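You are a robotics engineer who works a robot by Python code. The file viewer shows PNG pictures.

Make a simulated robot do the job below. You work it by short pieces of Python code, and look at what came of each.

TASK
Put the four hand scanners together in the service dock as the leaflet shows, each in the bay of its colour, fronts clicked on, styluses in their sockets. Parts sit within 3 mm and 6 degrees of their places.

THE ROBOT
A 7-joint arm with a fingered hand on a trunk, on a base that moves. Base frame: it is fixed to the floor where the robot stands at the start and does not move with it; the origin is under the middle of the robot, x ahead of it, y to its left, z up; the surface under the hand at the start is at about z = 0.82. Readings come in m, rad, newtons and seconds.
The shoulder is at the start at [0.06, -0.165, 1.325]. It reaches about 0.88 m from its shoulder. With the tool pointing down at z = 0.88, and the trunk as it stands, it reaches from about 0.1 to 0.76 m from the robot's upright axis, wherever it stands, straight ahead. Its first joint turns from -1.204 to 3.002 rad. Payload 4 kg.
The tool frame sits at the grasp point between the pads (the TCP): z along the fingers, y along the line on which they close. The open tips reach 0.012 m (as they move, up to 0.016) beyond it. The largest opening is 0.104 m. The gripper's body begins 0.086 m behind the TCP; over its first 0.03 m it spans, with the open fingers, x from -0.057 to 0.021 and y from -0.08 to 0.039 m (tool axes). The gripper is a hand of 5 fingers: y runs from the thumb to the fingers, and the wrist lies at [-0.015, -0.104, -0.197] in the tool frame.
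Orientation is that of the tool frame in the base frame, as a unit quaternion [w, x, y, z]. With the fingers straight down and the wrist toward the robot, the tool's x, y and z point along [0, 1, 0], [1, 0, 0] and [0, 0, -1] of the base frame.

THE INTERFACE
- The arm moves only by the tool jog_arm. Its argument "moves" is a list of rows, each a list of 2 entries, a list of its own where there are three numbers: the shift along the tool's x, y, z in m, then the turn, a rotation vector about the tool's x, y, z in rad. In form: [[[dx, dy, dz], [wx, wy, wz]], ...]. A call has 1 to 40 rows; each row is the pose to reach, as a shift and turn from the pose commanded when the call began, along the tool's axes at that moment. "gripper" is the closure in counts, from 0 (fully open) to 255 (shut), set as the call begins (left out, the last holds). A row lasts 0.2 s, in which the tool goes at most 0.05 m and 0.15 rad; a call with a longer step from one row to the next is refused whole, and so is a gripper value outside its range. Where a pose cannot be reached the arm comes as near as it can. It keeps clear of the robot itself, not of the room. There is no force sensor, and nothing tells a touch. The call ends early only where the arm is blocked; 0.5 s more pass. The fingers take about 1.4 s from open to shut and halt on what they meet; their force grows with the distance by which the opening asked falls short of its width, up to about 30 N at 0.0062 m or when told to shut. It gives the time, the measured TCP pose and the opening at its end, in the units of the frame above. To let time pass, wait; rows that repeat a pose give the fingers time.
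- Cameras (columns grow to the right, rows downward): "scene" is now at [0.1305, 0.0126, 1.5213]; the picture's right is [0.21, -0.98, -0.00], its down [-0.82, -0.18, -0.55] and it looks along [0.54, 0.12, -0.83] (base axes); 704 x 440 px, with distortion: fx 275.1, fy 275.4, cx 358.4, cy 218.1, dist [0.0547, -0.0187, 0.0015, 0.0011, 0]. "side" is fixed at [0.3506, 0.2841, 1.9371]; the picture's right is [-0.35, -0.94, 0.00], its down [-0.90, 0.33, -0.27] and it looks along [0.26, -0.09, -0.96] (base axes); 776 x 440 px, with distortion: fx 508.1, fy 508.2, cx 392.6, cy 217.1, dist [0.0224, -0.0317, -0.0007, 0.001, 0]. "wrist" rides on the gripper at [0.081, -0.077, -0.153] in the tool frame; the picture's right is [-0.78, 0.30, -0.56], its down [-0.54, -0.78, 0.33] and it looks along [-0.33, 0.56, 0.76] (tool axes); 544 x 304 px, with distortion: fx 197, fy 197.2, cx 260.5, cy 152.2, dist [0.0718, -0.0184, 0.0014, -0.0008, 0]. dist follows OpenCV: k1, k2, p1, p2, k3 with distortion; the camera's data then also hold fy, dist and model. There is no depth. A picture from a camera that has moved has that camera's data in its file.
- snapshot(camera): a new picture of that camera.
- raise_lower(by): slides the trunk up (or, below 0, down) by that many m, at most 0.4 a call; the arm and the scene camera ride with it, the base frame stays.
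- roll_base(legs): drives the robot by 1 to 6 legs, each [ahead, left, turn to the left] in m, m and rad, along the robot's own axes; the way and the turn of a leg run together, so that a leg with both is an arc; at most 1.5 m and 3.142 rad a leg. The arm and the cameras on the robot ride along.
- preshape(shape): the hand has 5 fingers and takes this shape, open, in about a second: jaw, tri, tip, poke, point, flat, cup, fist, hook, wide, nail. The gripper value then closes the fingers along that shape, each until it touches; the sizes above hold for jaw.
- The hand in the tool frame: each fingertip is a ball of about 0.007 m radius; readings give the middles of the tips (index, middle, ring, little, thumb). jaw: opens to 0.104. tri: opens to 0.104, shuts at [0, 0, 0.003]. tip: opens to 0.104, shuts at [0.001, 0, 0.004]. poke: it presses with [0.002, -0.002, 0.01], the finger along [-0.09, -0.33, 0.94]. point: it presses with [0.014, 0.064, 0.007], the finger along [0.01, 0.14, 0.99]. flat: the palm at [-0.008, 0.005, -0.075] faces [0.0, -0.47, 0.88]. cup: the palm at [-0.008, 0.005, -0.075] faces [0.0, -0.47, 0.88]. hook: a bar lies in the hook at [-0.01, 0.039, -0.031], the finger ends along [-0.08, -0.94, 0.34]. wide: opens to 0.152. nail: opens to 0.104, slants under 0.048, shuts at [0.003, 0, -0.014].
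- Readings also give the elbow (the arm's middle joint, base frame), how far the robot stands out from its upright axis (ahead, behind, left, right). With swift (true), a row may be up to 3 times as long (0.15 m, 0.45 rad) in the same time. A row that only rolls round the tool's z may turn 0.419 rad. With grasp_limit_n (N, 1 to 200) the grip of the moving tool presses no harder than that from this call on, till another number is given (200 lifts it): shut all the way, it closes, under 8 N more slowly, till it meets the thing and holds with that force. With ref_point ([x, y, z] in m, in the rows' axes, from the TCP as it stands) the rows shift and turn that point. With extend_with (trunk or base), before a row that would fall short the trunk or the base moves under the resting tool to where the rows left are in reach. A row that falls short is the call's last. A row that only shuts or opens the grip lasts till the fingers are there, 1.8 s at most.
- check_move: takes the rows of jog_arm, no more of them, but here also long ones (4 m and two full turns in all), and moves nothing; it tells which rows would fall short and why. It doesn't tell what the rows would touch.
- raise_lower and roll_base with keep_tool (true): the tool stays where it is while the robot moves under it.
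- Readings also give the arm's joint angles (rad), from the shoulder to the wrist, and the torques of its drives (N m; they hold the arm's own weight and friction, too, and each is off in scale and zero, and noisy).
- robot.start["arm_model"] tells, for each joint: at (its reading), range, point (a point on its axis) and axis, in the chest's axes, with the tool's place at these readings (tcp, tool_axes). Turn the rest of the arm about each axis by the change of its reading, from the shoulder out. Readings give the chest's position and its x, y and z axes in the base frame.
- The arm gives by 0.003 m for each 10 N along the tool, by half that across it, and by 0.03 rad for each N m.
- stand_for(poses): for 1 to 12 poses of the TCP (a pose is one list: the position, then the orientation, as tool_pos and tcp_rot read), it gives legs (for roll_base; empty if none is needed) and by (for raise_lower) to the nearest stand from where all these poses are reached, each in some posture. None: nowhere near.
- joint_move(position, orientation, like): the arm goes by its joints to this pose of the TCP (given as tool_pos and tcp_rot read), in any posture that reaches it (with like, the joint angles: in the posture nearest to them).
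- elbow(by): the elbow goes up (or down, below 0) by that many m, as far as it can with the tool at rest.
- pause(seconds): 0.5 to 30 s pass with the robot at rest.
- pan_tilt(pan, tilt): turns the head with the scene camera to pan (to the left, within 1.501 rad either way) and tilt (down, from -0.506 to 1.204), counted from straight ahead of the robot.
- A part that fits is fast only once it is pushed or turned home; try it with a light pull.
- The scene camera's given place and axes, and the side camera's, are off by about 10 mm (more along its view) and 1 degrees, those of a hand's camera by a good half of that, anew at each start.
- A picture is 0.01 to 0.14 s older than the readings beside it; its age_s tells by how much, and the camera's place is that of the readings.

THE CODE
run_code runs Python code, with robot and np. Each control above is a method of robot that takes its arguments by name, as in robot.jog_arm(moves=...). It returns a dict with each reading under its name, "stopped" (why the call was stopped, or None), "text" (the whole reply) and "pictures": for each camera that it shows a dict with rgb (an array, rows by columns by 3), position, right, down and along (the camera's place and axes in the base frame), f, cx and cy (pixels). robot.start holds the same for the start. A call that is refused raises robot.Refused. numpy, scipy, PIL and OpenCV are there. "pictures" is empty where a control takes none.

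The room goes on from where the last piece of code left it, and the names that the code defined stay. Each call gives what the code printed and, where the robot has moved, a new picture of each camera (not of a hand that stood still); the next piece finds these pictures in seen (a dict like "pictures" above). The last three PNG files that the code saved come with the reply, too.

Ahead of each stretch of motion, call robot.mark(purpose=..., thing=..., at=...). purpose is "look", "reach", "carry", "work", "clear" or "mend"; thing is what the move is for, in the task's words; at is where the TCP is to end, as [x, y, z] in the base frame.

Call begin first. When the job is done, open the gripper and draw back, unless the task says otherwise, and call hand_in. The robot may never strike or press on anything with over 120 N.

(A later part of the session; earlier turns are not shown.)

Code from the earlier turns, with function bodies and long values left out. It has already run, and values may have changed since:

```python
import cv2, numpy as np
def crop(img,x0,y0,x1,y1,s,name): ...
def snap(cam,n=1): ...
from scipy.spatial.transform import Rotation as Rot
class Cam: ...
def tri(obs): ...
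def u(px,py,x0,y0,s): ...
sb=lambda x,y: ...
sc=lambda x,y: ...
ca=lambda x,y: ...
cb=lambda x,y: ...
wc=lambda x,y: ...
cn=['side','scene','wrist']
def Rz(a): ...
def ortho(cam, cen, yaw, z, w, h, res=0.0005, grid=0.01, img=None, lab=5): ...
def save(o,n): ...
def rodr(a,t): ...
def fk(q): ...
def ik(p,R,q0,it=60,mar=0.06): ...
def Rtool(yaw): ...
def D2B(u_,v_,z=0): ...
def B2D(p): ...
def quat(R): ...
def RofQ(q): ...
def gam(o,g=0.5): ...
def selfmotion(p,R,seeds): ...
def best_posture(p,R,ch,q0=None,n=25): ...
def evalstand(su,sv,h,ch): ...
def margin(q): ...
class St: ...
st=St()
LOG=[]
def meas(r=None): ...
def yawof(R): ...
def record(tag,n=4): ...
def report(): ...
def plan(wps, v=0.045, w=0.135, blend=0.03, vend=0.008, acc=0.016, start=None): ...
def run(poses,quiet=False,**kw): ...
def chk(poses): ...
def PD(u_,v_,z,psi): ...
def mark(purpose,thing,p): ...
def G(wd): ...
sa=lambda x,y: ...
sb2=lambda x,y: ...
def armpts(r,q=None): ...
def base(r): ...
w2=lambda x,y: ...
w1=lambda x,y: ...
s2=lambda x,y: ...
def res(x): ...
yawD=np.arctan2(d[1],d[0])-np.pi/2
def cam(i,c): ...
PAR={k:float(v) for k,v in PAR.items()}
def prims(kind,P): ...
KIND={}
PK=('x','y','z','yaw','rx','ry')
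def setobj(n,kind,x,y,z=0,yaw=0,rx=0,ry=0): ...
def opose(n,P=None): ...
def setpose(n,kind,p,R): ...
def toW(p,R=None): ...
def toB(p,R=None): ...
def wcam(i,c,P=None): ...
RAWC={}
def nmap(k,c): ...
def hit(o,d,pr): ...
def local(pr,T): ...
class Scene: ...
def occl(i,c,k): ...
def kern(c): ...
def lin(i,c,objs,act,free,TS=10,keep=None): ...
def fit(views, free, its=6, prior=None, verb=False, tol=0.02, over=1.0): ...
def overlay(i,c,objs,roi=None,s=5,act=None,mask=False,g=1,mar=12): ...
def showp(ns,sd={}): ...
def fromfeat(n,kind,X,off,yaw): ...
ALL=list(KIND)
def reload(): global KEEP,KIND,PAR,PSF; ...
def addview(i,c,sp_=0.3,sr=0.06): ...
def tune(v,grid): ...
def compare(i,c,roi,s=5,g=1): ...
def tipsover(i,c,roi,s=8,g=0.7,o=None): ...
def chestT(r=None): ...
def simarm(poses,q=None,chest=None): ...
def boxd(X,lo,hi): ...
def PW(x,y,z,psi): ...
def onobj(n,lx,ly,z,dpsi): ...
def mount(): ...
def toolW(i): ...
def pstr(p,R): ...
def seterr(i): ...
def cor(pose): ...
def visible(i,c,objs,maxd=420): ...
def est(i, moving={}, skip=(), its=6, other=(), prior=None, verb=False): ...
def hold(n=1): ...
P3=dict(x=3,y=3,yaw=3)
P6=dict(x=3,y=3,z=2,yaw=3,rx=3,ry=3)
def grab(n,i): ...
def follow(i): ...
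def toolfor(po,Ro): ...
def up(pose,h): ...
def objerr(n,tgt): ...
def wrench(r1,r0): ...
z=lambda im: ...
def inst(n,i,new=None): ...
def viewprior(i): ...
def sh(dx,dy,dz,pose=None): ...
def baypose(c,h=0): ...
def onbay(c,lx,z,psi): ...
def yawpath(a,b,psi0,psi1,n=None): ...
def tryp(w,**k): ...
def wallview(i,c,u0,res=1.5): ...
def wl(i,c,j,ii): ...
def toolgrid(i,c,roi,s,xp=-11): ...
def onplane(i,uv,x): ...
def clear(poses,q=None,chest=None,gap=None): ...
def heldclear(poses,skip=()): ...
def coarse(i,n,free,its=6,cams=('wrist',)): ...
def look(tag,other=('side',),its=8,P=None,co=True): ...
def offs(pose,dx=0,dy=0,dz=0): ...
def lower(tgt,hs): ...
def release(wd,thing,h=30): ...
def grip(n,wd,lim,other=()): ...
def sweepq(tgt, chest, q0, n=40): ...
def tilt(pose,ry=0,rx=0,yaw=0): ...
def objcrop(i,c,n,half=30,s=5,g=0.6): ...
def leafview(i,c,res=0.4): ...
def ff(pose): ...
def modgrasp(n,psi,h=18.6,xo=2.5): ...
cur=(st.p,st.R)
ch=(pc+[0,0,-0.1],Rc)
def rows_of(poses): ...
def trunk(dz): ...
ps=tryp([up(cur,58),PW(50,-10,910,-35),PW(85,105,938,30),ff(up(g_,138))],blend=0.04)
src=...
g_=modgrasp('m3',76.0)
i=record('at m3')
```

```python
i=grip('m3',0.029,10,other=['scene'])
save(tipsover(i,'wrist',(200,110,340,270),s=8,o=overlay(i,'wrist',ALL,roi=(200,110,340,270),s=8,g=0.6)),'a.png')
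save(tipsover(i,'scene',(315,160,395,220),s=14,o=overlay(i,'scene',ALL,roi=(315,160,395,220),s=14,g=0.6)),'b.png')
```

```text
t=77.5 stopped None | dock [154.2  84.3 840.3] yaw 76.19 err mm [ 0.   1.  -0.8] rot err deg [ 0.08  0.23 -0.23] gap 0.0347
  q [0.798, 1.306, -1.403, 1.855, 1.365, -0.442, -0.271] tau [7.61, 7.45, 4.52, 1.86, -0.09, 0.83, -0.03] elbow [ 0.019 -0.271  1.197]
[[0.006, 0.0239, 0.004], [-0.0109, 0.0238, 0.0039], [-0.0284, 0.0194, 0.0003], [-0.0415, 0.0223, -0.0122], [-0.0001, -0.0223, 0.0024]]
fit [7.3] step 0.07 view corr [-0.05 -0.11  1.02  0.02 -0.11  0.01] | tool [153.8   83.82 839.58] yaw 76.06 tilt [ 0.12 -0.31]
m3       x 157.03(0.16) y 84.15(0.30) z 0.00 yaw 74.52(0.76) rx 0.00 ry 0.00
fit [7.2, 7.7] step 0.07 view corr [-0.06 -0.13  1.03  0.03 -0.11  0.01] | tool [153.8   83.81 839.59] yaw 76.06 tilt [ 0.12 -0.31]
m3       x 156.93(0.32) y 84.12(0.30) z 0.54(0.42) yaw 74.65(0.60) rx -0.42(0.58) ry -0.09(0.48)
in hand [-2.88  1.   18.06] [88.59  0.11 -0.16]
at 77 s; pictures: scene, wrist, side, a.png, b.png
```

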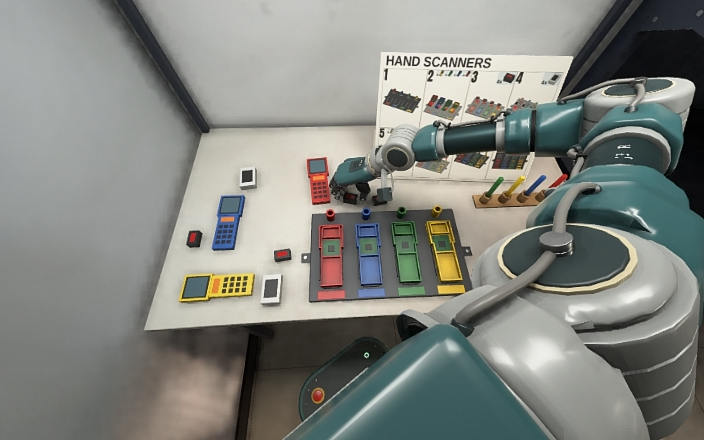

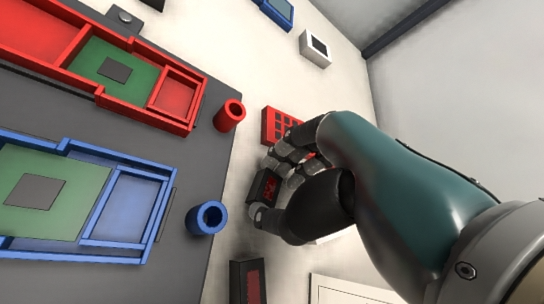

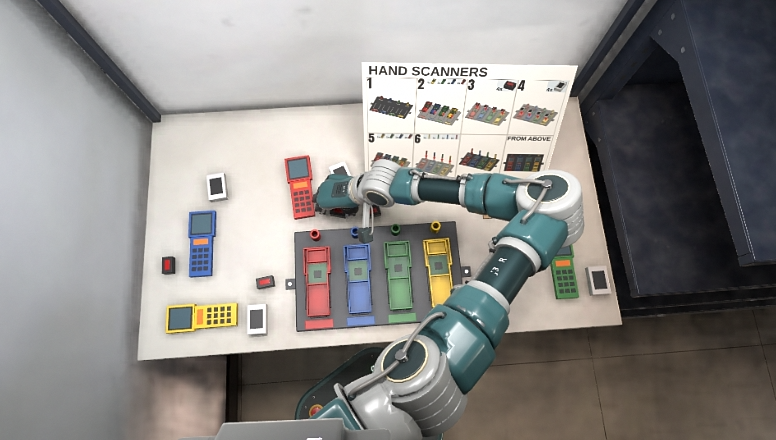

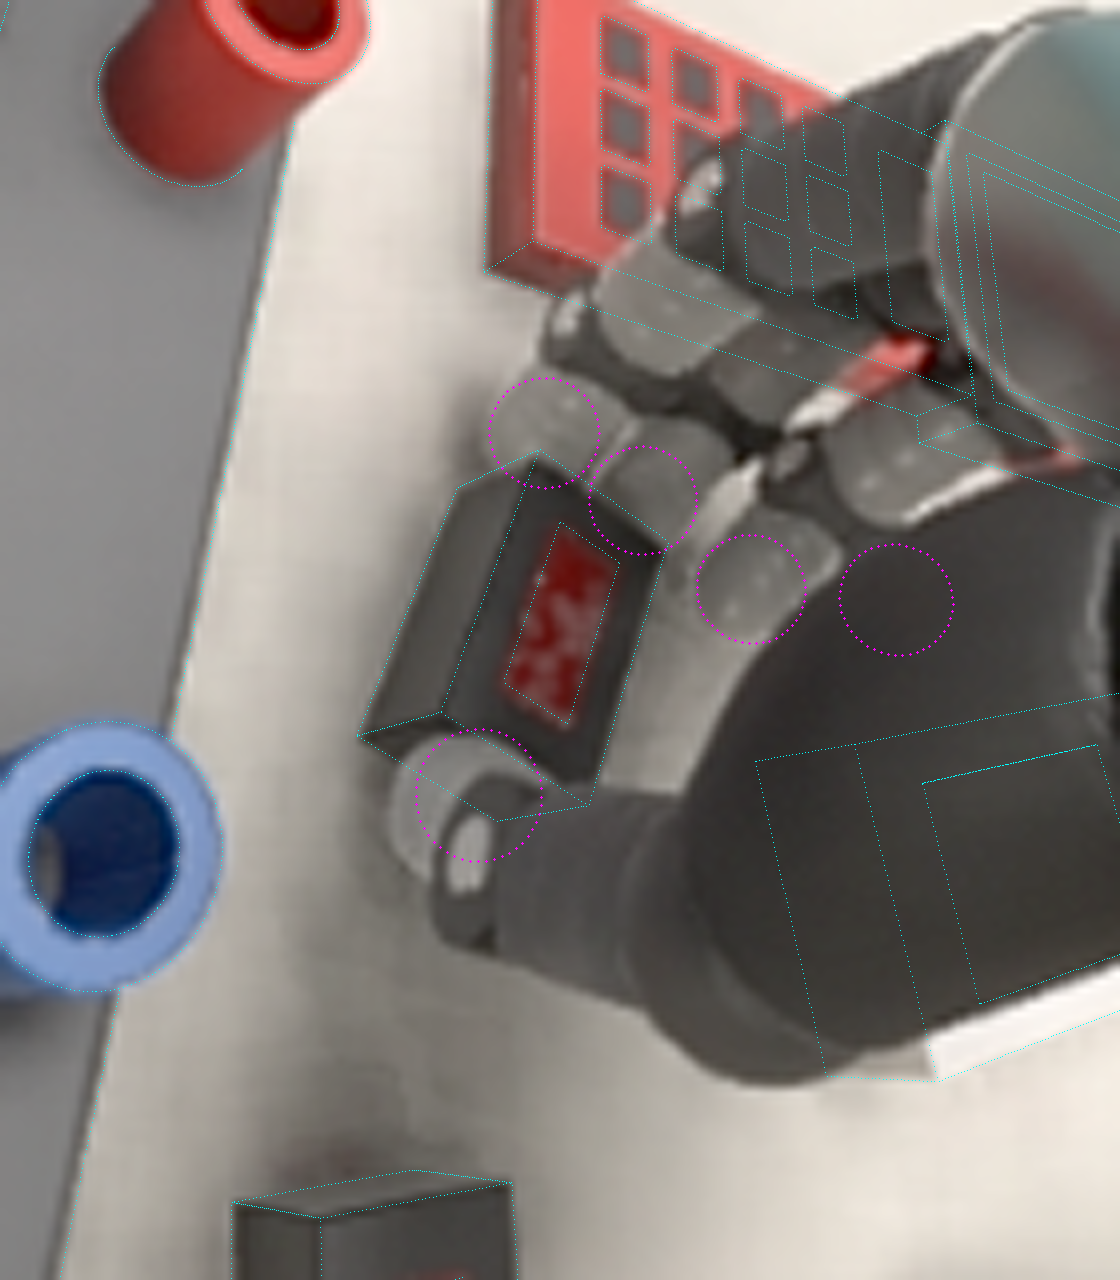

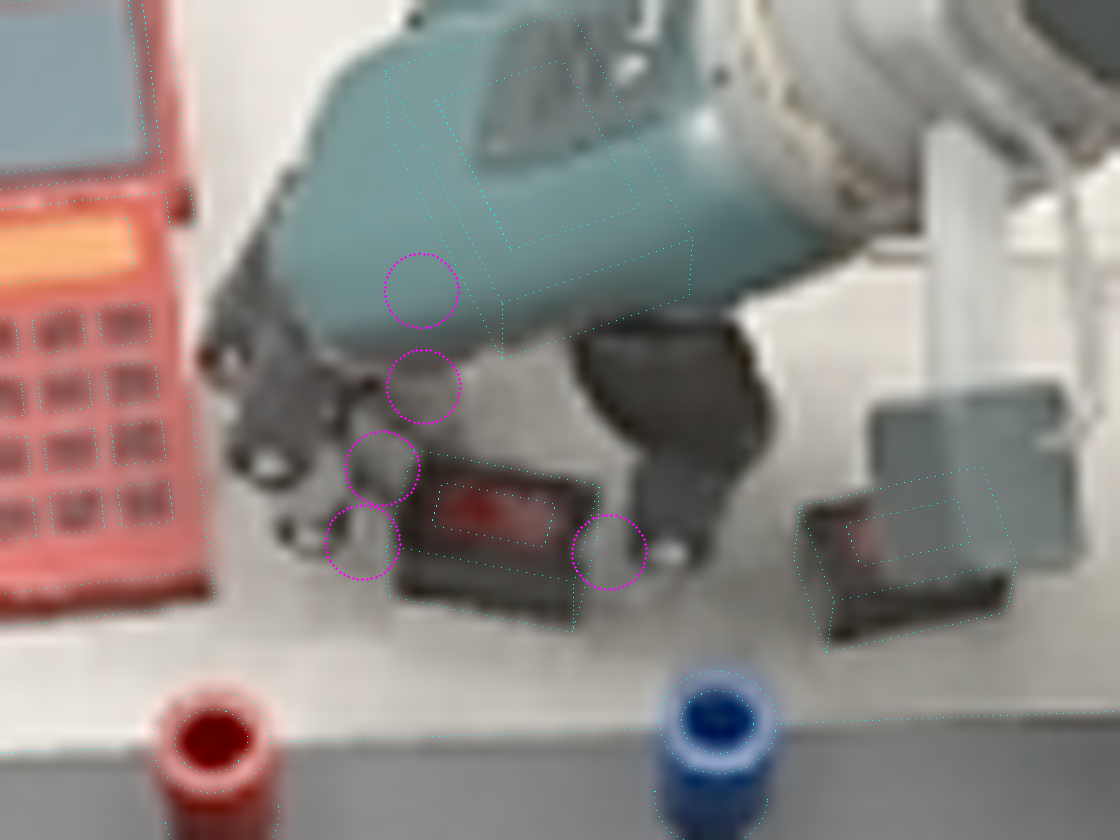

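```python
def seat(c,kind,h=0,flip=False):
    p,R=opose('b'+c)
    if kind=='mod': return p+R@[56.9,0,2.8+h],R@Rz(np.pi/2+np.pi*flip)
    if kind=='bat': return p+R@[-40,0,2.6+h],R@Rz(np.pi*flip)
    if kind=='front': return p+R@[0,0,14.0+h],R
tg=toolfor(*seat('G','mod')); cur=(st.p,st.R)
ps=tryp([up(cur,55),ff(up(tg,42)),ff(up(tg,14))],blend=0.025,acc=0.013,vend=0.006); heldclear(ps)
mark('carry','scan module',tg[0]); run(ps)
PM=dict(x=2,y=2,z=0.7,yaw=2,rx=2,ry=2)
def look(tag,other=('side',),its=8,P=None,co=True,also={}):
    i=record(tag,6); addview(i,'wrist')
    if getattr(st,'held',None):
        n=st.held; follow(i); 
        if also or KIND[n] in('mod','bat','sty'):
            BL[0]=1.0
            try: fit([(i,'wrist',visible(i,'wrist',ALL,900),[m for m in visible(i,'wrist',ALL) if m!=n])],addview(i,'wrist',0.6,0.15),its=2)
            finally: BL[0]=0
            est(i,also,skip=[n],its=4); follow(i)
        pri={n+'.'+k:PAR[n+'.'+k] for k in PK}
        if co: coarse(i,n,dict(x=2,y=2,z=.5,yaw=2,rx=1,ry=1),its=5)
        est(i,{n:P or P6,**also},other=other,its=its,prior=pri); grab(n,i)
    else: est(i,also)
    LOG[i]['state']={k:v for k,v in PAR.items() if k.split('.')[0] in ALL}
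    seterr(i); print('arm err',(Rz(-yawD)@st.ep*1000).round(2),np.degrees(Rz(-yawD)@Rot.from_matrix(st.eR).as_rotvec()).round(2)); return i
def objerr(n,tgt):
    p,R=opose(n); print(n,'off target',(p-tgt[0]).round(2),'rot xyz',np.degrees(Rot.from_matrix(R@tgt[1].T).as_rotvec()).round(2))
def zoom(i,roi=(190,120,330,260),s=8,g=0.6,act=None): 
    a=overlay(i,'wrist',ALL,roi=roi,s=s,g=g,act=act); return a
i=look('over pocket G',other=['scene'],P=PM,also={'bG':dict(x=1,y=1,yaw=1)}); objerr('m3',seat('G','mod')); save(zoom(i),'a.png')
```

```text
sim ok True q_end [ 0.75  1.71 -1.58  2.07  2.15 -0.38 -1.33] margin 0.41 maxstep 0.30 elbow [ -55. -340. 1288.] {'leaflet': (84, 'thumb')}
9 every row is in reach

held {'dock': 15.1, 'bG': 4.3}
t=80.4 stopped None | dock [ 55.3 -45.6 864.2] yaw 90.72 err mm [ 1.5 -0.  -2.1] rot err deg [ 0.41  0.27 -0.19] gap 0.0317
  q [0.717, 1.709, -1.548, 2.07, 2.159, -0.37, -1.335] tau [3.08, 9.37, 3.33, 1.29, 0.04, 0.16, 0.0] elbow [-0.053 -0.339  1.291]
fit [6.4] step 0.03 view corr [-0.88  0.75  1.18  0.06  0.01 -0.03] | tool [ 54.8  -44.36 865.22] yaw 90.68 tilt [0.4  0.38]
bG       x -1.10(0.02) y -43.43(0.02) z 9.92 yaw -0.38(0.03) rx 0.00 ry 0.00
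fit [6.2, 8.1] step 0.03 view corr [-0.87  0.75  1.15  0.07  0.02 -0.03] | tool [ 54.79 -44.34 865.19] yaw 90.68 tilt [0.4  0.38]
m3       x 57.11(0.53) y -44.36(0.70) z 26.04(0.61) yaw 90.53(1.24) rx 0.63(1.49) ry -0.04(1.58)
bG       x -1.08(0.02) y -43.43(0.02) z 9.92 yaw -0.38(0.03) rx 0.00 ry 0.00
in hand [-2.44 -0.18 18.13] [89.85  0.37  0.25]
arm err [ 1.03  1.22 -1.11] [ 0.3   0.23 -0.23]
m3 off target [ 1.29 -0.56 13.32] rot xyz [0.04 0.63 0.91]
at 80 s; pictures: scene, wrist, side, a.png
```

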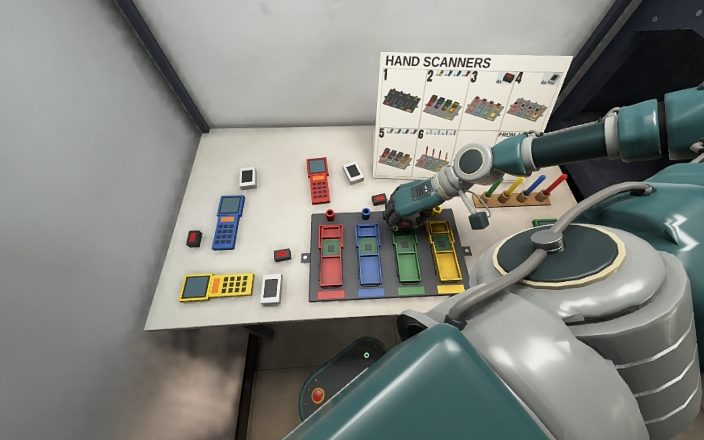

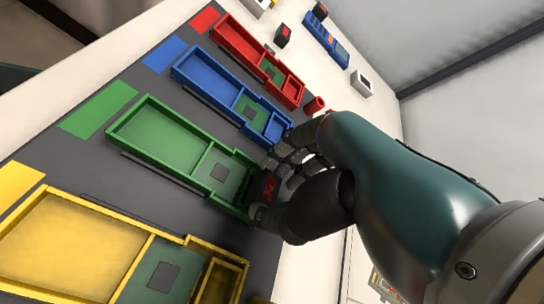

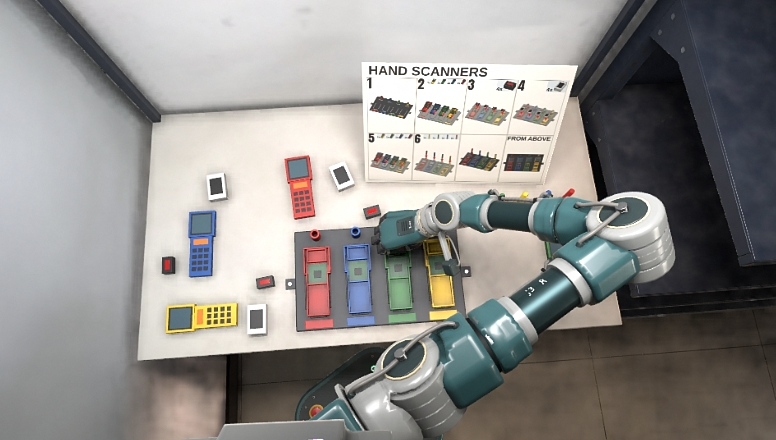

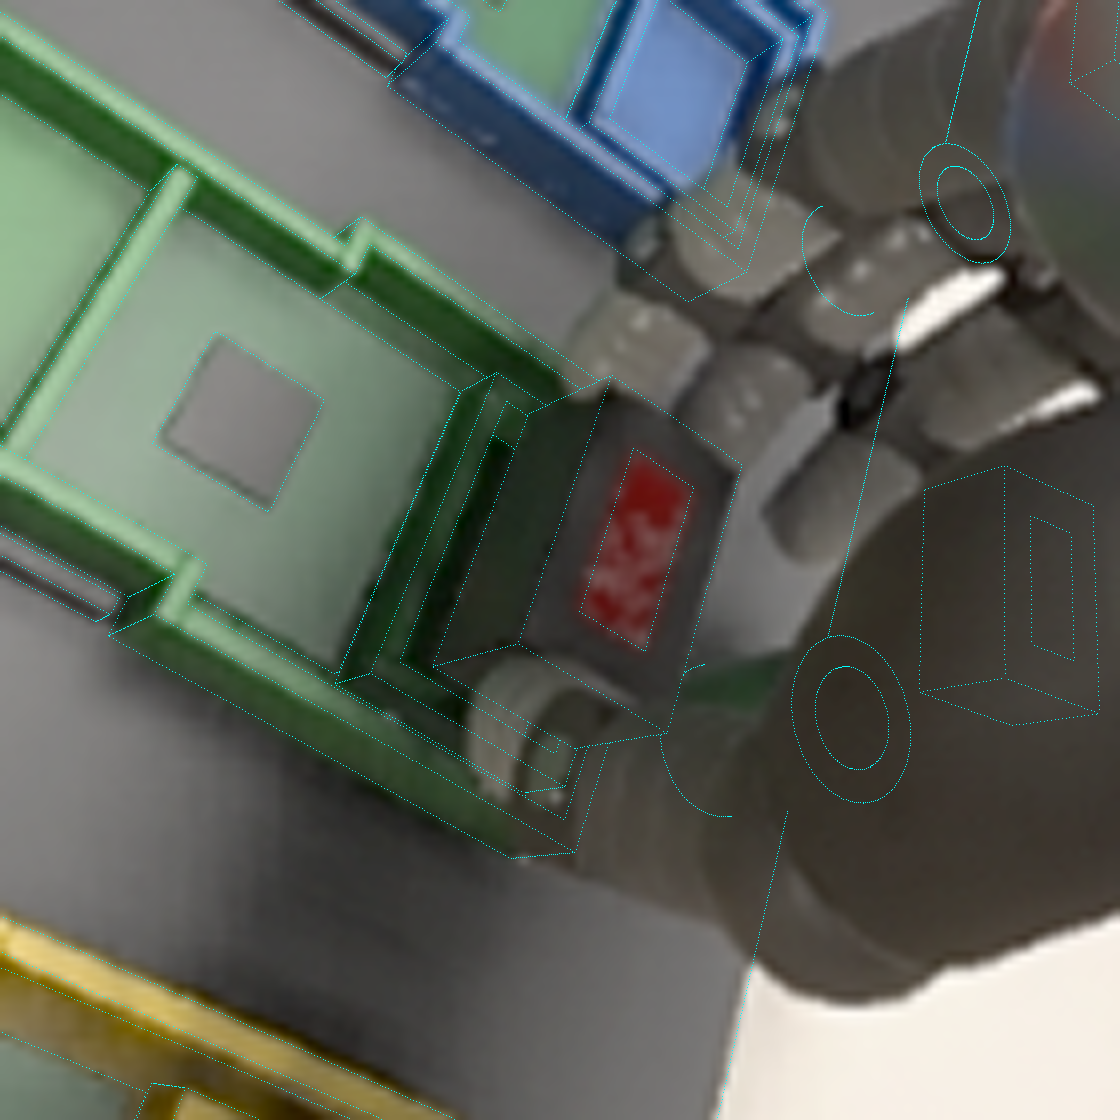

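```python
def snapf(cam,n):
    acc=0
    for _ in range(n): p=robot.snapshot(camera=cam)['pictures'][cam]; acc=acc+p['rgb'].astype(np.float32)
    return acc/n
def fine(i,n,P,nf=24,gain=2.5,other=()):
    # held part only, on a cleaner and brighter picture; the view's pose stays
    old={}
    for c in('wrist',)+tuple(other):
        wcam(i,c); old[c]=RAWC[i,c].img; f=snapf(c,nf)*gain; f=np.where(f<170,f,170+(f-170)*85/(255*gain-170+1e-6)) if gain>1 else f; RAWC[i,c].img=np.clip(f+.5,0,255).astype(np.uint8)
    p,R=toolW(i); setpose('tmp',KIND[n],p+R@st.rel0[0],R@st.rel0[1]); pri={n+'.'+k:PAR['tmp.'+k] for k in PK}
    for k in('yaw',): pri[n+'.'+k]=PAR[n+'.'+k]+(pri[n+'.'+k]-PAR[n+'.'+k]+180)%360-180
    sd=fit([(i,c,visible(i,c,ALL,900),[n]) for c in old],{n+'.'+k:v for k,v in P.items()},its=10,prior=pri,tol=0.02)
    print(fit.cs); showp([n],sd); o=zoom(i,g=1)
    for c in old: RAWC[i,c].img=old[c]
    grab(n,i); return o
st.rel0=(np.array([-2.88,0.3,18.4]),st.rel[1])
save(fine(i,'m3',dict(x=1.5,y=1.5,z=0.5,yaw=2,rx=1.5,ry=1.5)),'a.png'); objerr('m3',seat('G','mod')); print(st.r['fingertips'])
```

```text
[6.5]
m3       x 57.04(0.35) y -44.42(0.48) z 25.85(0.45) yaw 90.69(0.88) rx 1.51(0.90) ry -0.20(1.12)
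in hand [-2.37 -0.23 18.32] [90.01  0.21  1.13]
m3 off target [ 1.22 -0.61 13.13] rot xyz [0.2  1.51 1.07]
[[0.0057, 0.0231, 0.0041], [-0.0111, 0.023, 0.0039], [-0.0272, 0.0179, -0.0005], [-0.0428, 0.0204, -0.0118], [0.0009, -0.0246, 0.0017]]
at 80 s; pictures: a.png
```

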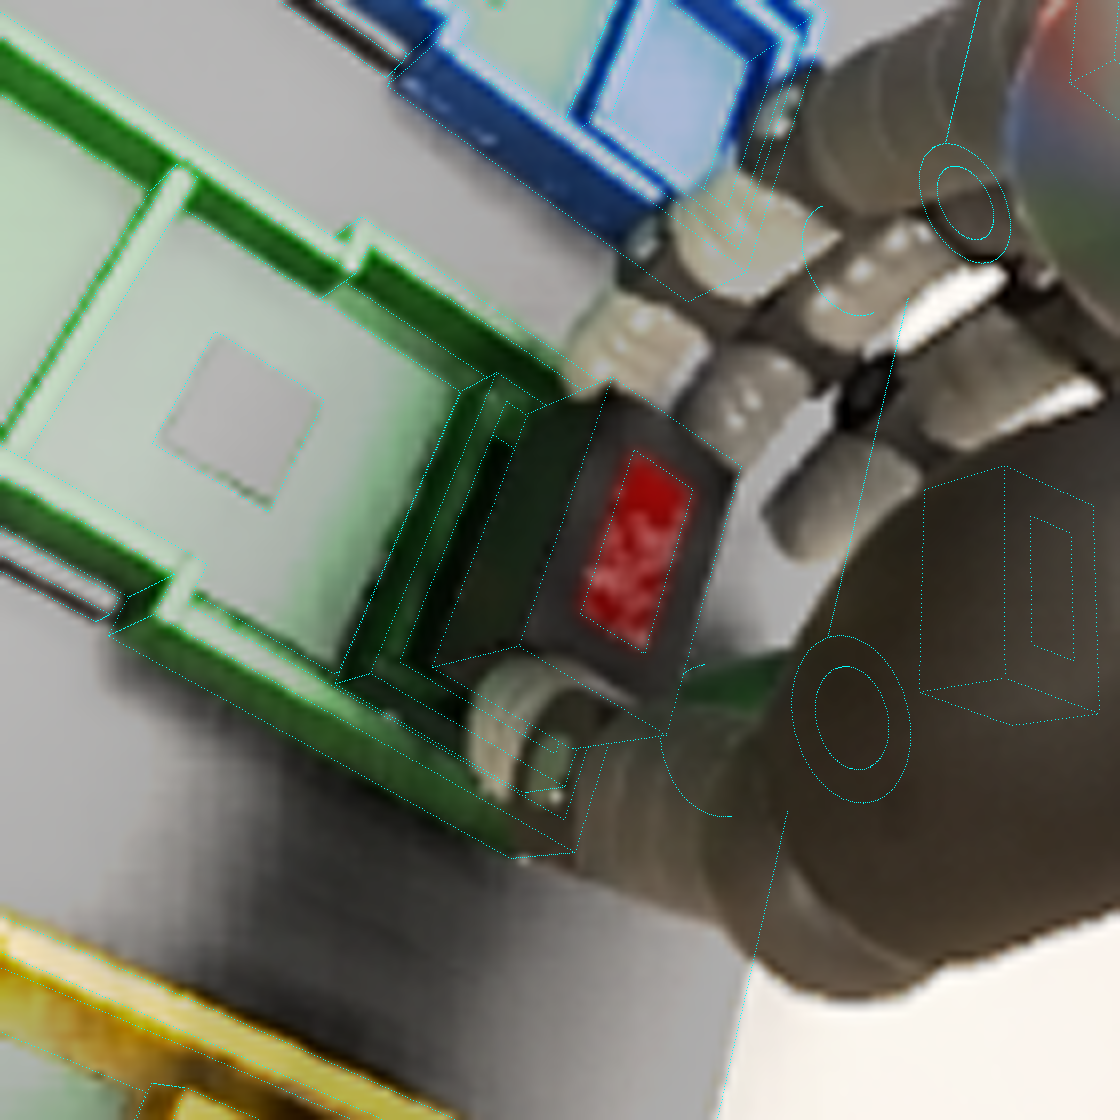

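```python
PR=dict(x=.4,y=.4,z=0.3,yaw=.7,rx=.7,ry=.7)
def soften(Rrel_target):
    pass
def level(tgt,n,f=0.5):
    # leave a part of the measured tilt uncorrected (it is near the noise)
    R=opose(n)[1]; w=Rot.from_matrix(R@tgt[1].T).as_rotvec(); w[:2]*=f; w[2]*=f*0.5; return (tgt[0],Rot.from_rotvec(w).as_matrix()@tgt[1])
T=level(seat('G','mod'),'m3')
run(lower(T,[12,10.6])); i=look('rim pocket G',other=[],P=PR,co=False); objerr('m3',seat('G','mod'))
```

```text
t=81.3 stopped None | dock [ 54.3 -44.7 862.9] yaw 89.80 err mm [ 2.   0.1 -0.8] rot err deg [ 0.03  0.38 -0.31] gap 0.0317
  q [0.696, 1.709, -1.543, 2.086, 2.107, -0.333, -1.283] tau [3.22, 10.4, 2.75, 1.69, 0.12, 0.24, -0.06] elbow [-0.053 -0.336  1.289]
fit [6.5] step 0.02 view corr [ 0.1   0.04  0.29 -0.15 -0.06 -0.06] | tool [ 52.91 -43.7  862.56] yaw 89.84 tilt [-0.01 -0.34]
fit [6.3] step 0.02 view corr [ 0.12  0.04  0.28 -0.14 -0.06 -0.06] | tool [ 52.91 -43.7  862.55] yaw 89.84 tilt [-0.01 -0.34]
m3       x 54.42(0.17) y -44.07(0.30) z 23.13(0.27) yaw 89.79(0.50) rx 1.15(0.63) ry 0.03(0.62)
in hand [-1.4  -0.36 18.43] [8.995e+01 2.000e-02 1.480e+00]
arm err [ 0.61  1.19 -1.18] [-0.02  0.27 -0.26]
m3 off target [-1.4  -0.26 10.41] rot xyz [-0.03  1.15  0.17]
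at 81 s; pictures: scene, wrist, side
```

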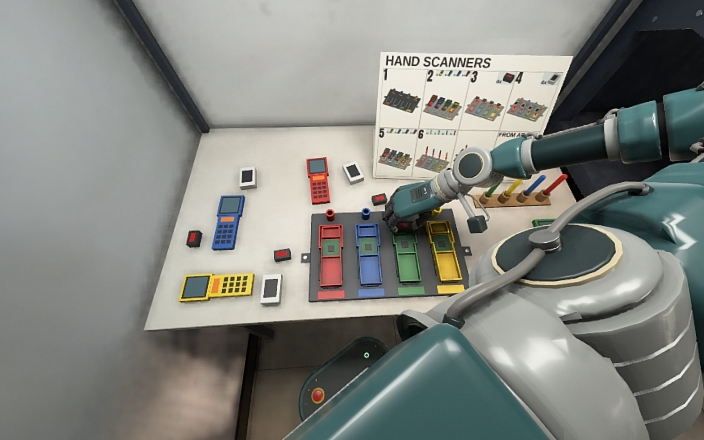

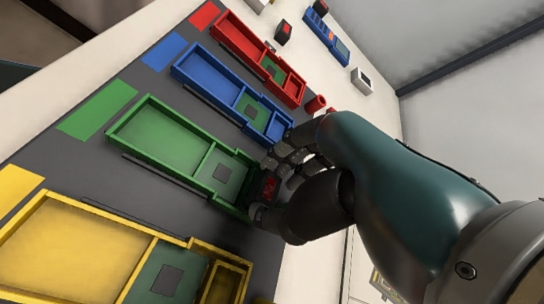

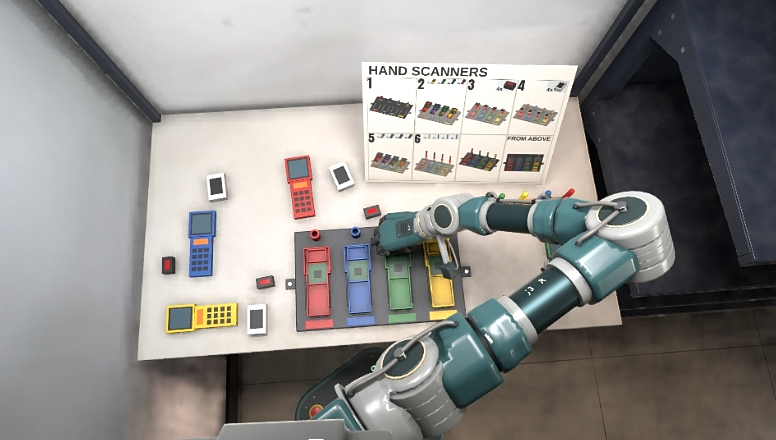

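```python
x0,y0,x1,y1=235,150,300,220
z=lambda im:cv2.resize(gam(im,0.5)[y0:y1,x0:x1],None,fx=8,fy=8,interpolation=cv2.INTER_CUBIC)
ims=[LOG[j]['pics']['wrist']['rgb'] for j in(i-2,i-1,i)]
row1=np.hstack([z(a) for a in ims]); row2=np.hstack([overlay(j,'wrist',ALL,roi=(x0,y0,x1,y1),s=8,g=0.5) if j==i else z(np.stack([ims[j-i+2][...,0],ims[2][...,0],ims[2][...,0]],-1)) for j in(i-2,i-1,i)])
save(np.vstack([row1,row2]),'a.png'); print(st.r['fingertips'])
```

```text
[[0.0057, 0.0231, 0.0041], [-0.0111, 0.023, 0.0039], [-0.0272, 0.0179, -0.0005], [-0.0428, 0.0204, -0.0118], [0.0014, -0.0242, 0.0029]]
at 81 s; pictures: a.png
```

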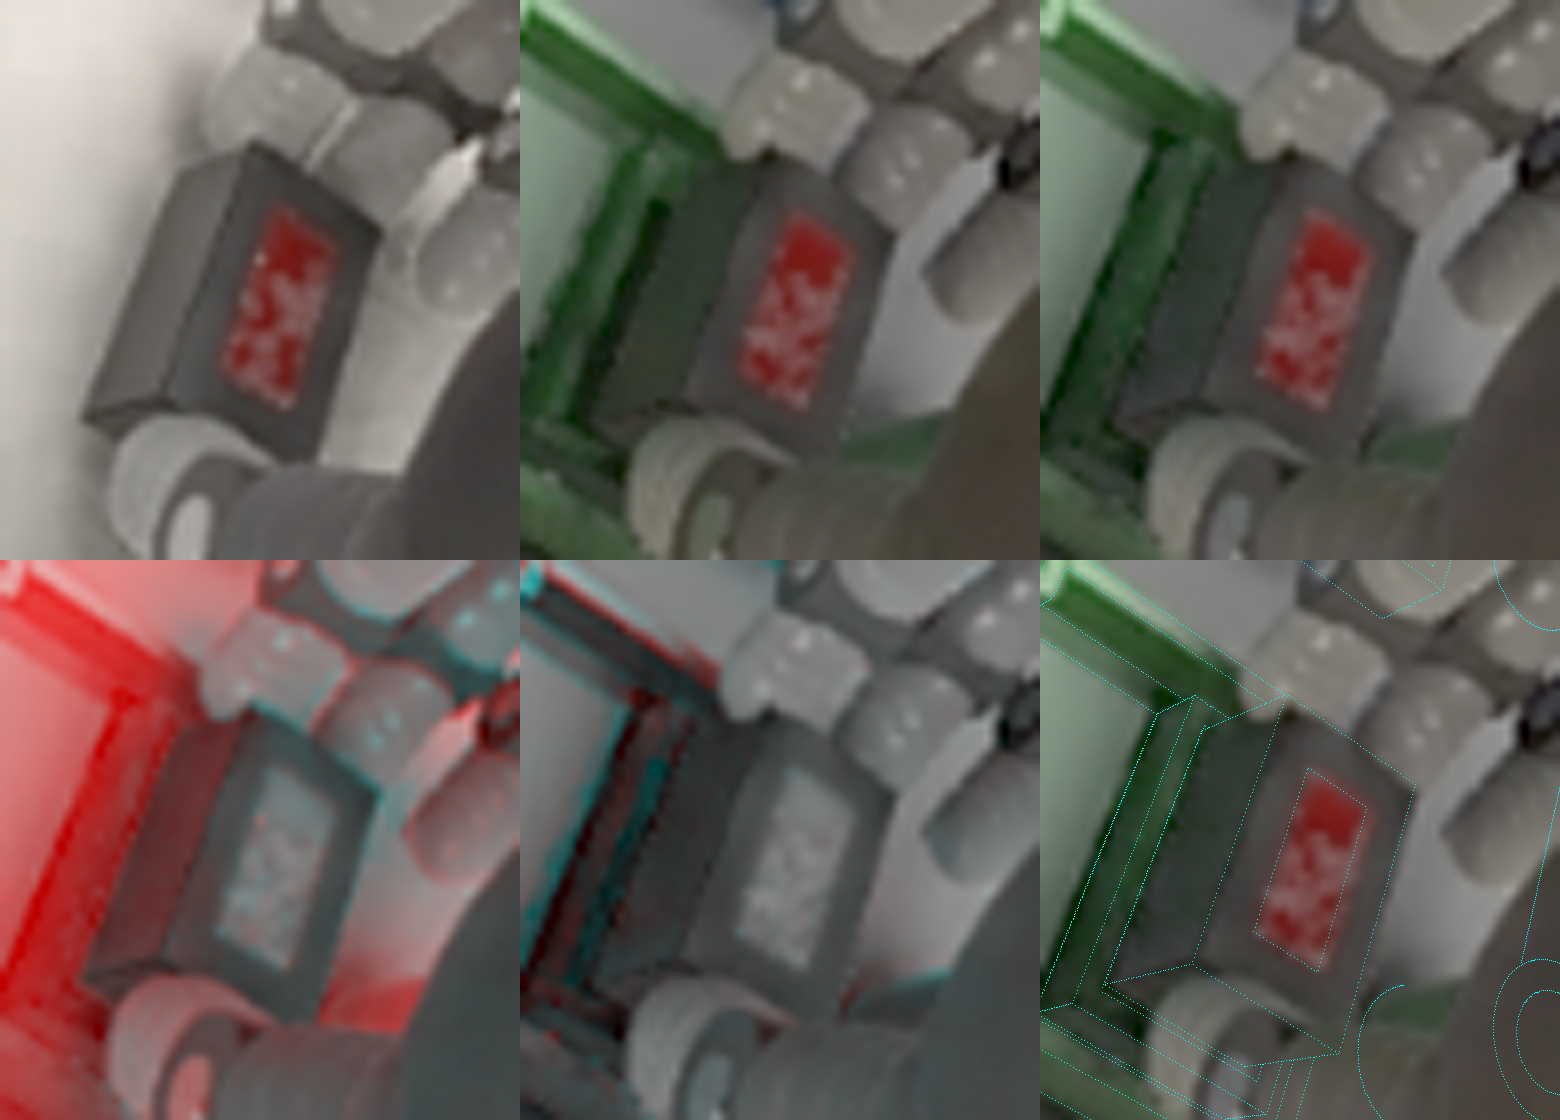

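```python
st.rel=(np.array([-2.5,0.05,18.3]),st.rel[1]); follow(i); objerr('m3',seat('G','mod'))
def quick(tag,also={}):
    i=record(tag,6); addview(i,'wrist'); n=st.held
    est(i,also,skip=[n],its=5); follow(i); seterr(i); print('arm err',(Rz(-yawD)@st.ep*1000).round(2)); return i
def pair(i,j,roi=(225,140,305,230),s=8):
    x0,y0,x1,y1=roi; z=lambda im:cv2.resize(gam(im,0.5)[y0:y1,x0:x1],None,fx=s,fy=s,interpolation=cv2.INTER_CUBIC)
    return np.hstack([z(LOG[i]['pics']['wrist']['rgb']),z(LOG[j]['pics']['wrist']['rgb'])])
run([sh(0.1,-0.1,-1.5),sh(0.1,-0.1,-3.5),sh(0.1,-0.1,-5.2),sh(0.1,-0.1,-6.2)]); i=quick('in pocket G'); objerr('m3',seat('G','mod')); wrench(st.r,LOG[i-1]['r']); save(pair(i-1,i),'a.png')
```

```text
m3 off target [-0.3   0.14 10.54] rot xyz [-0.03  1.15  0.17]
t=82.3 stopped None | dock [ 53.  -44.  858.1] yaw 89.80 err mm [0.6 1.  0.6] rot err deg [ 0.03  0.38 -0.31] gap 0.0315
  q [0.693, 1.698, -1.548, 2.077, 2.105, -0.326, -1.286] tau [1.82, 9.0, 2.76, 1.0, -0.04, 0.23, -0.07] elbow [-0.052 -0.339  1.288]
fit [6.3] step 0.02 view corr [ 0.05  0.95  0.61  0.01 -0.06  0.04] | tool [ 52.68 -43.47 858.42] yaw 89.83 tilt [-0.11 -0.38]
arm err [0.27 1.52 0.89]
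m3 off target [-0.52  0.34  6.41] rot xyz [-0.12  1.1   0.16]
F [-2.2 -2.8  5.4] M [ 0.53 -0.39 -0.18] | F only [-0.4 -1.3  4.7]
at 82 s; pictures: scene, wrist, side, a.png
```

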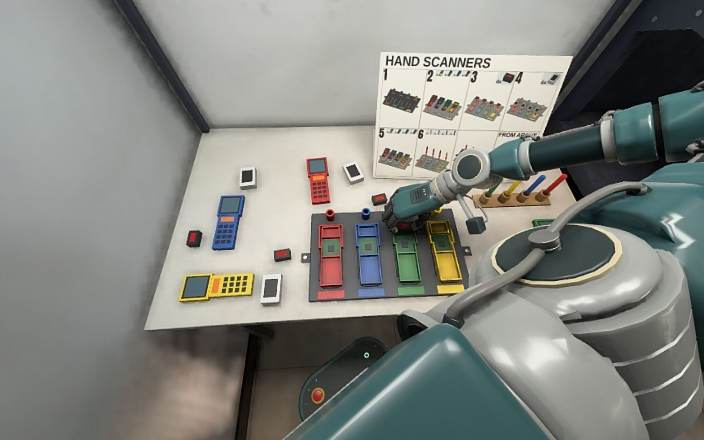

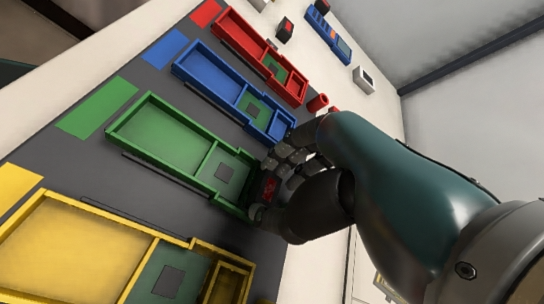

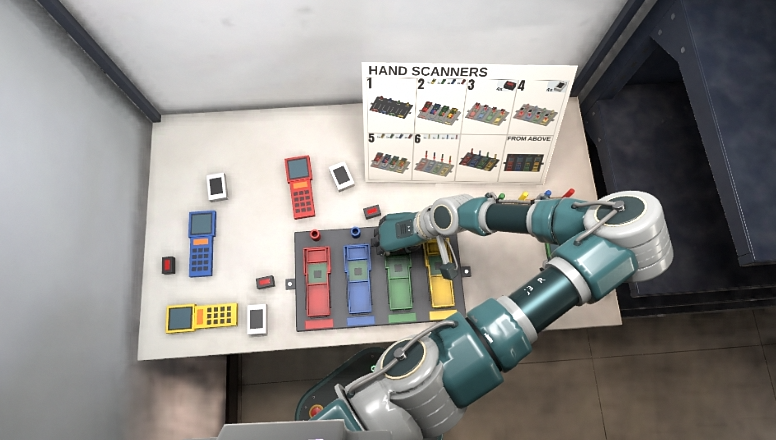

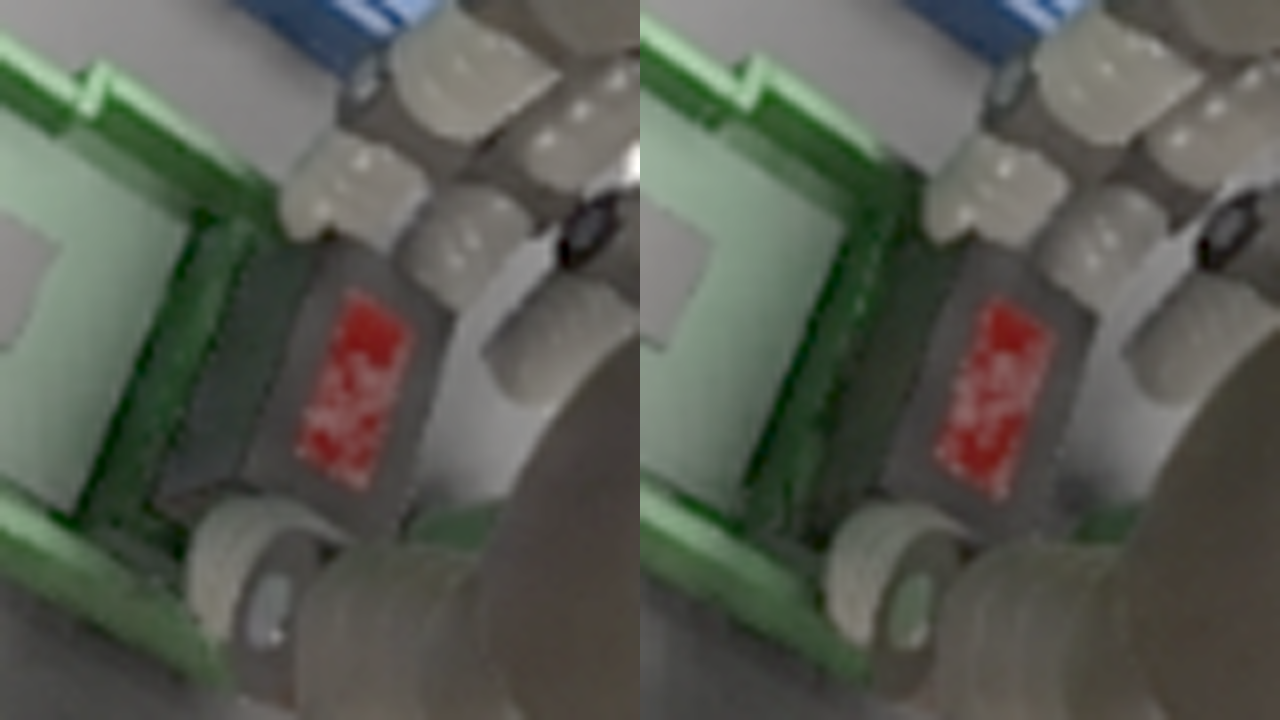

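```python
def release(wd,thing,h=30,unload=0):
    n=st.held; PAR[n+'.rx']=PAR[n+'.ry']=0
    mark('clear',thing,up((st.p,st.R),h)[0]); run([sh(0,0,unload)],gripper=G(wd),quiet=True); st.held=None
g_=modgrasp('m4',PAR['m4.yaw']); cur=(st.p,st.R)
release(0.046,'scan module',unload=1.5); setpose('m3','mod',*seat('G','mod'))
ps=tryp([up(cur,30),ff(up(g_,48)),ff(up(g_,24))],blend=0.02)
mark('reach','scan module',g_[0]); run(ps); i=record('hover m4'); est(i,{'m4':P3,'bG':P3,'m3':dict(x=1,y=1,z=3,yaw=2,rx=3,ry=3)},other=['side','scene'],its=8); seterr(i); print(Rz(-yawD)@st.ep*1000); objerr('m3',seat('G','mod'))
save(overlay(i,'wrist',ALL,roi=(80,120,330,304),s=6,g=0.6),'a.png')
```

```text
sim ok True q_end [ 0.8   1.43 -1.36  1.73  2.11 -0.75 -1.36] margin 0.41 maxstep 0.16 elbow [   0. -299. 1225.] {'leaflet': (70, 'thumb')}
6 every row is in reach

t=85.4 stopped None | dock [149.8   5.  861.7] yaw 102.00 err mm [ 1.6  0.1 -2.4] rot err deg [ 0.08  0.14 -0.16] gap 0.0463
  q [0.785, 1.438, -1.351, 1.744, 2.107, -0.733, -1.353] tau [6.72, 9.43, 4.57, 1.27, 0.37, 0.2, -0.01] elbow [-0.    -0.296  1.224]
fit [6.0, 8.9, 7.5] step 0.06 view corr [-0.73  0.23 -0.47  0.06 -0.04  0.07] | tool [147.81   5.66 862.12] yaw 101.87 tilt [0.22 0.08]
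m4       x 149.79(0.09) y 6.24(0.13) z 0.00 yaw 102.28(0.49) rx 0.00 ry 0.00
bG       x -0.64(0.02) y -42.82(0.01) z 9.92 yaw 0.40(0.01) rx 0.00 ry 0.00
m3       x 55.42(0.13) y -44.02(0.25) z 14.64(0.27) yaw 90.96(0.19) rx 0.06(0.41) ry 2.84(0.63)
[-0.43986443  0.746878   -1.9809757 ]
m3 off target [-0.84 -1.6   1.93] rot xyz [-2.84  0.02  0.57]
at 85 s; pictures: scene, wrist, side, a.png
```

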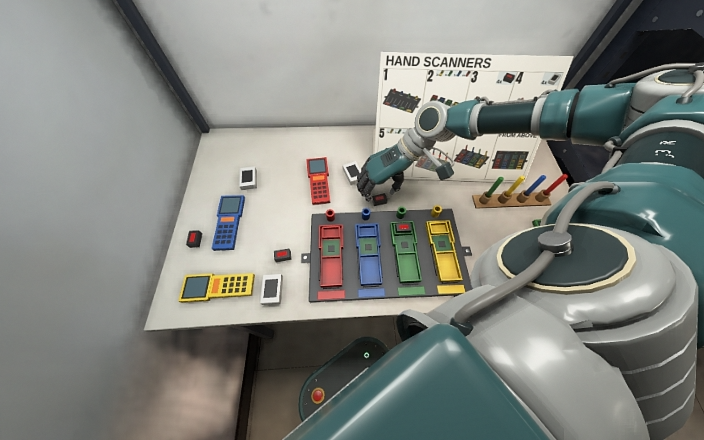

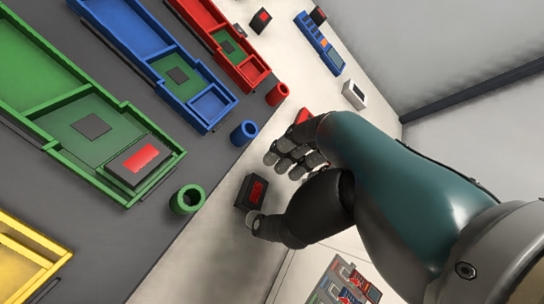

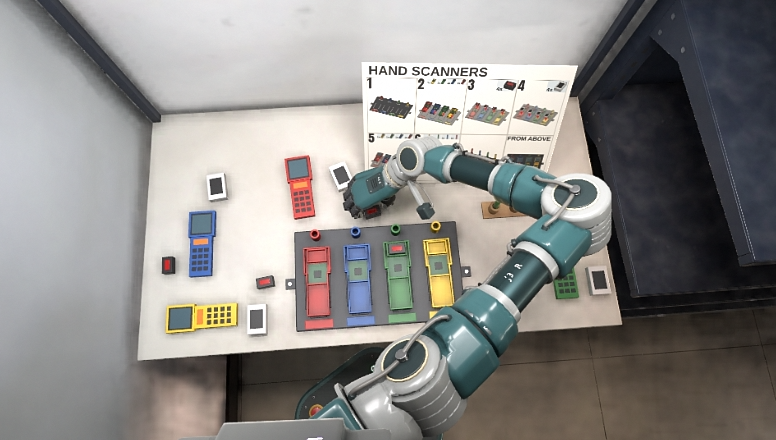

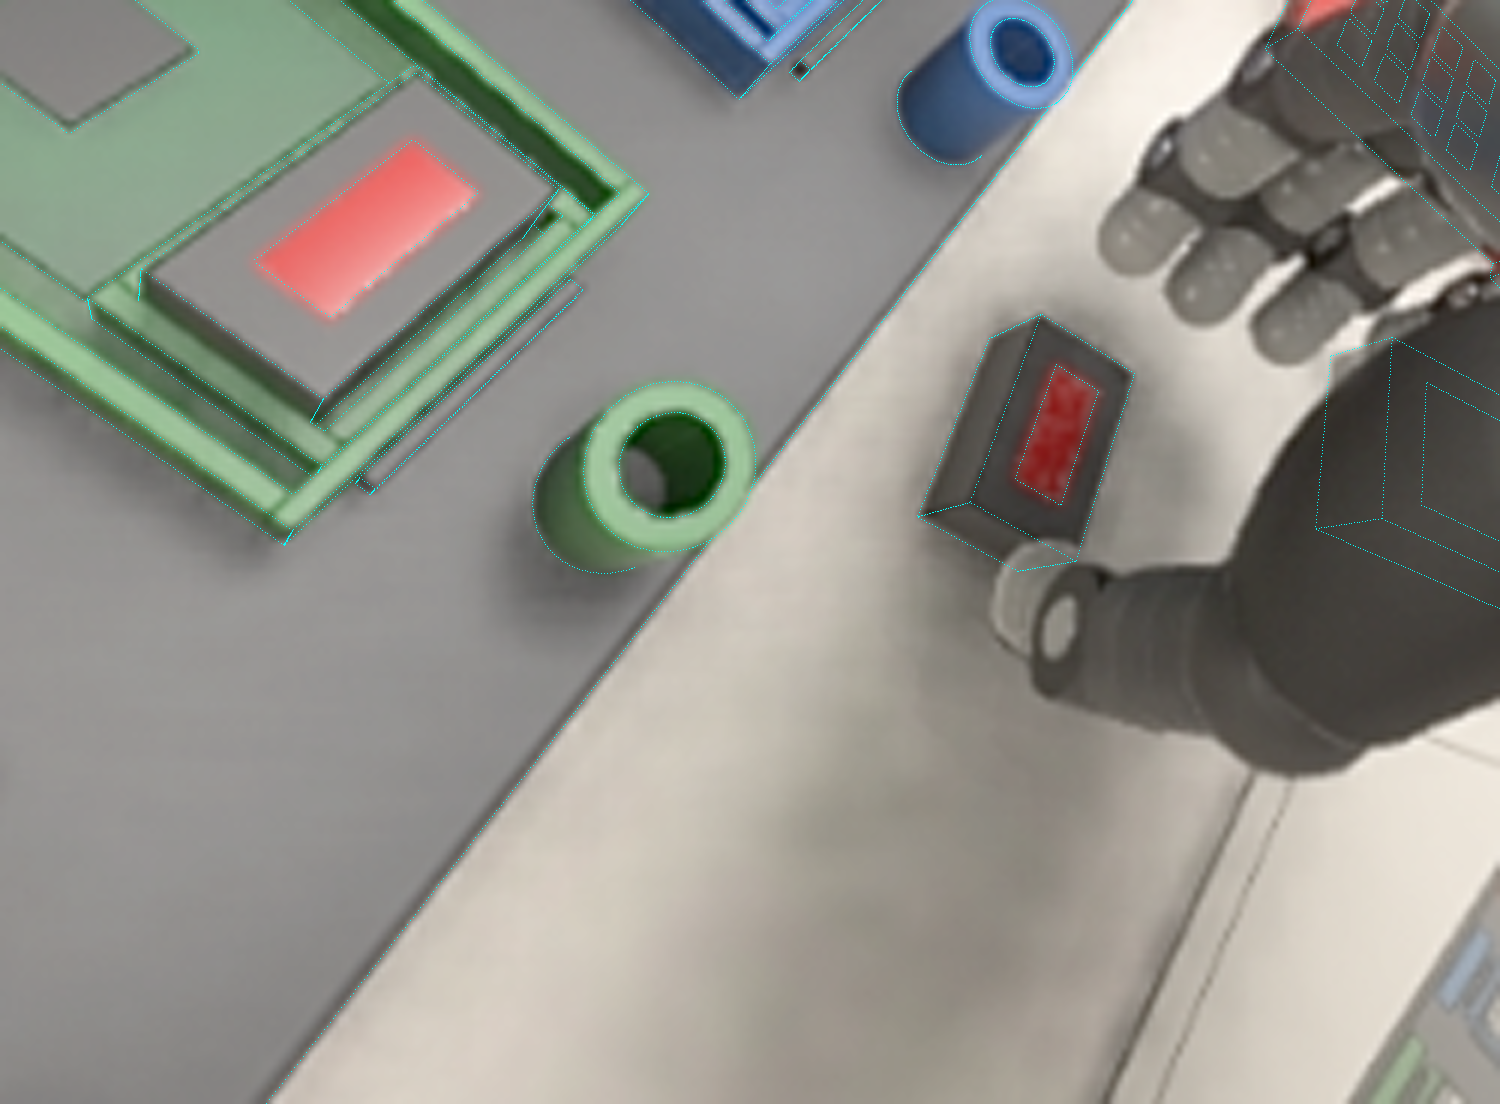

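```python
for z0 in(0,3):
    setpose('m3','mod',*seat('G','mod',z0))
    sd=fit([(i,c,ALL,['m3']) for c in cn],{'m3.'+k:v for k,v in dict(x=2,y=2,z=3,yaw=2).items()},its=12,over=1.3); print(fit.cs,sd['m3.z']); objerr('m3',seat('G','mod'))
sd=fit([(i,c,ALL,['bG']) for c in cn],{'bG.'+k:v for k,v in P6.items()},its=6); showp(['bG'],sd); PAR['bG.rx']=PAR['bG.ry']=0
x0,y0,x1,y1=95,125,195,215
save(np.hstack([cv2.resize(gam(LOG[i]['pics']['wrist']['rgb'],0.8)[y0:y1,x0:x1],None,fx=8,fy=8,interpolation=cv2.INTER_CUBIC),overlay(i,'wrist',ALL,roi=(x0,y0,x1,y1),s=8,g=0.8)]),'a.png')
```

```text
[10.2, 8.5, 7.7] 0.2911436413809737
m3 off target [-0.86 -0.53  1.89] rot xyz [0.   0.   0.39]
[10.2, 8.5, 7.7] 0.2903251147497709
m3 off target [-0.85 -0.54  1.92] rot xyz [0.   0.   0.38]
bG       x -0.69(0.02) y -42.84(0.02) z 9.86(0.04) yaw 0.41(0.02) rx -0.16(0.06) ry 0.16(0.06)
at 85 s; pictures: a.png
```

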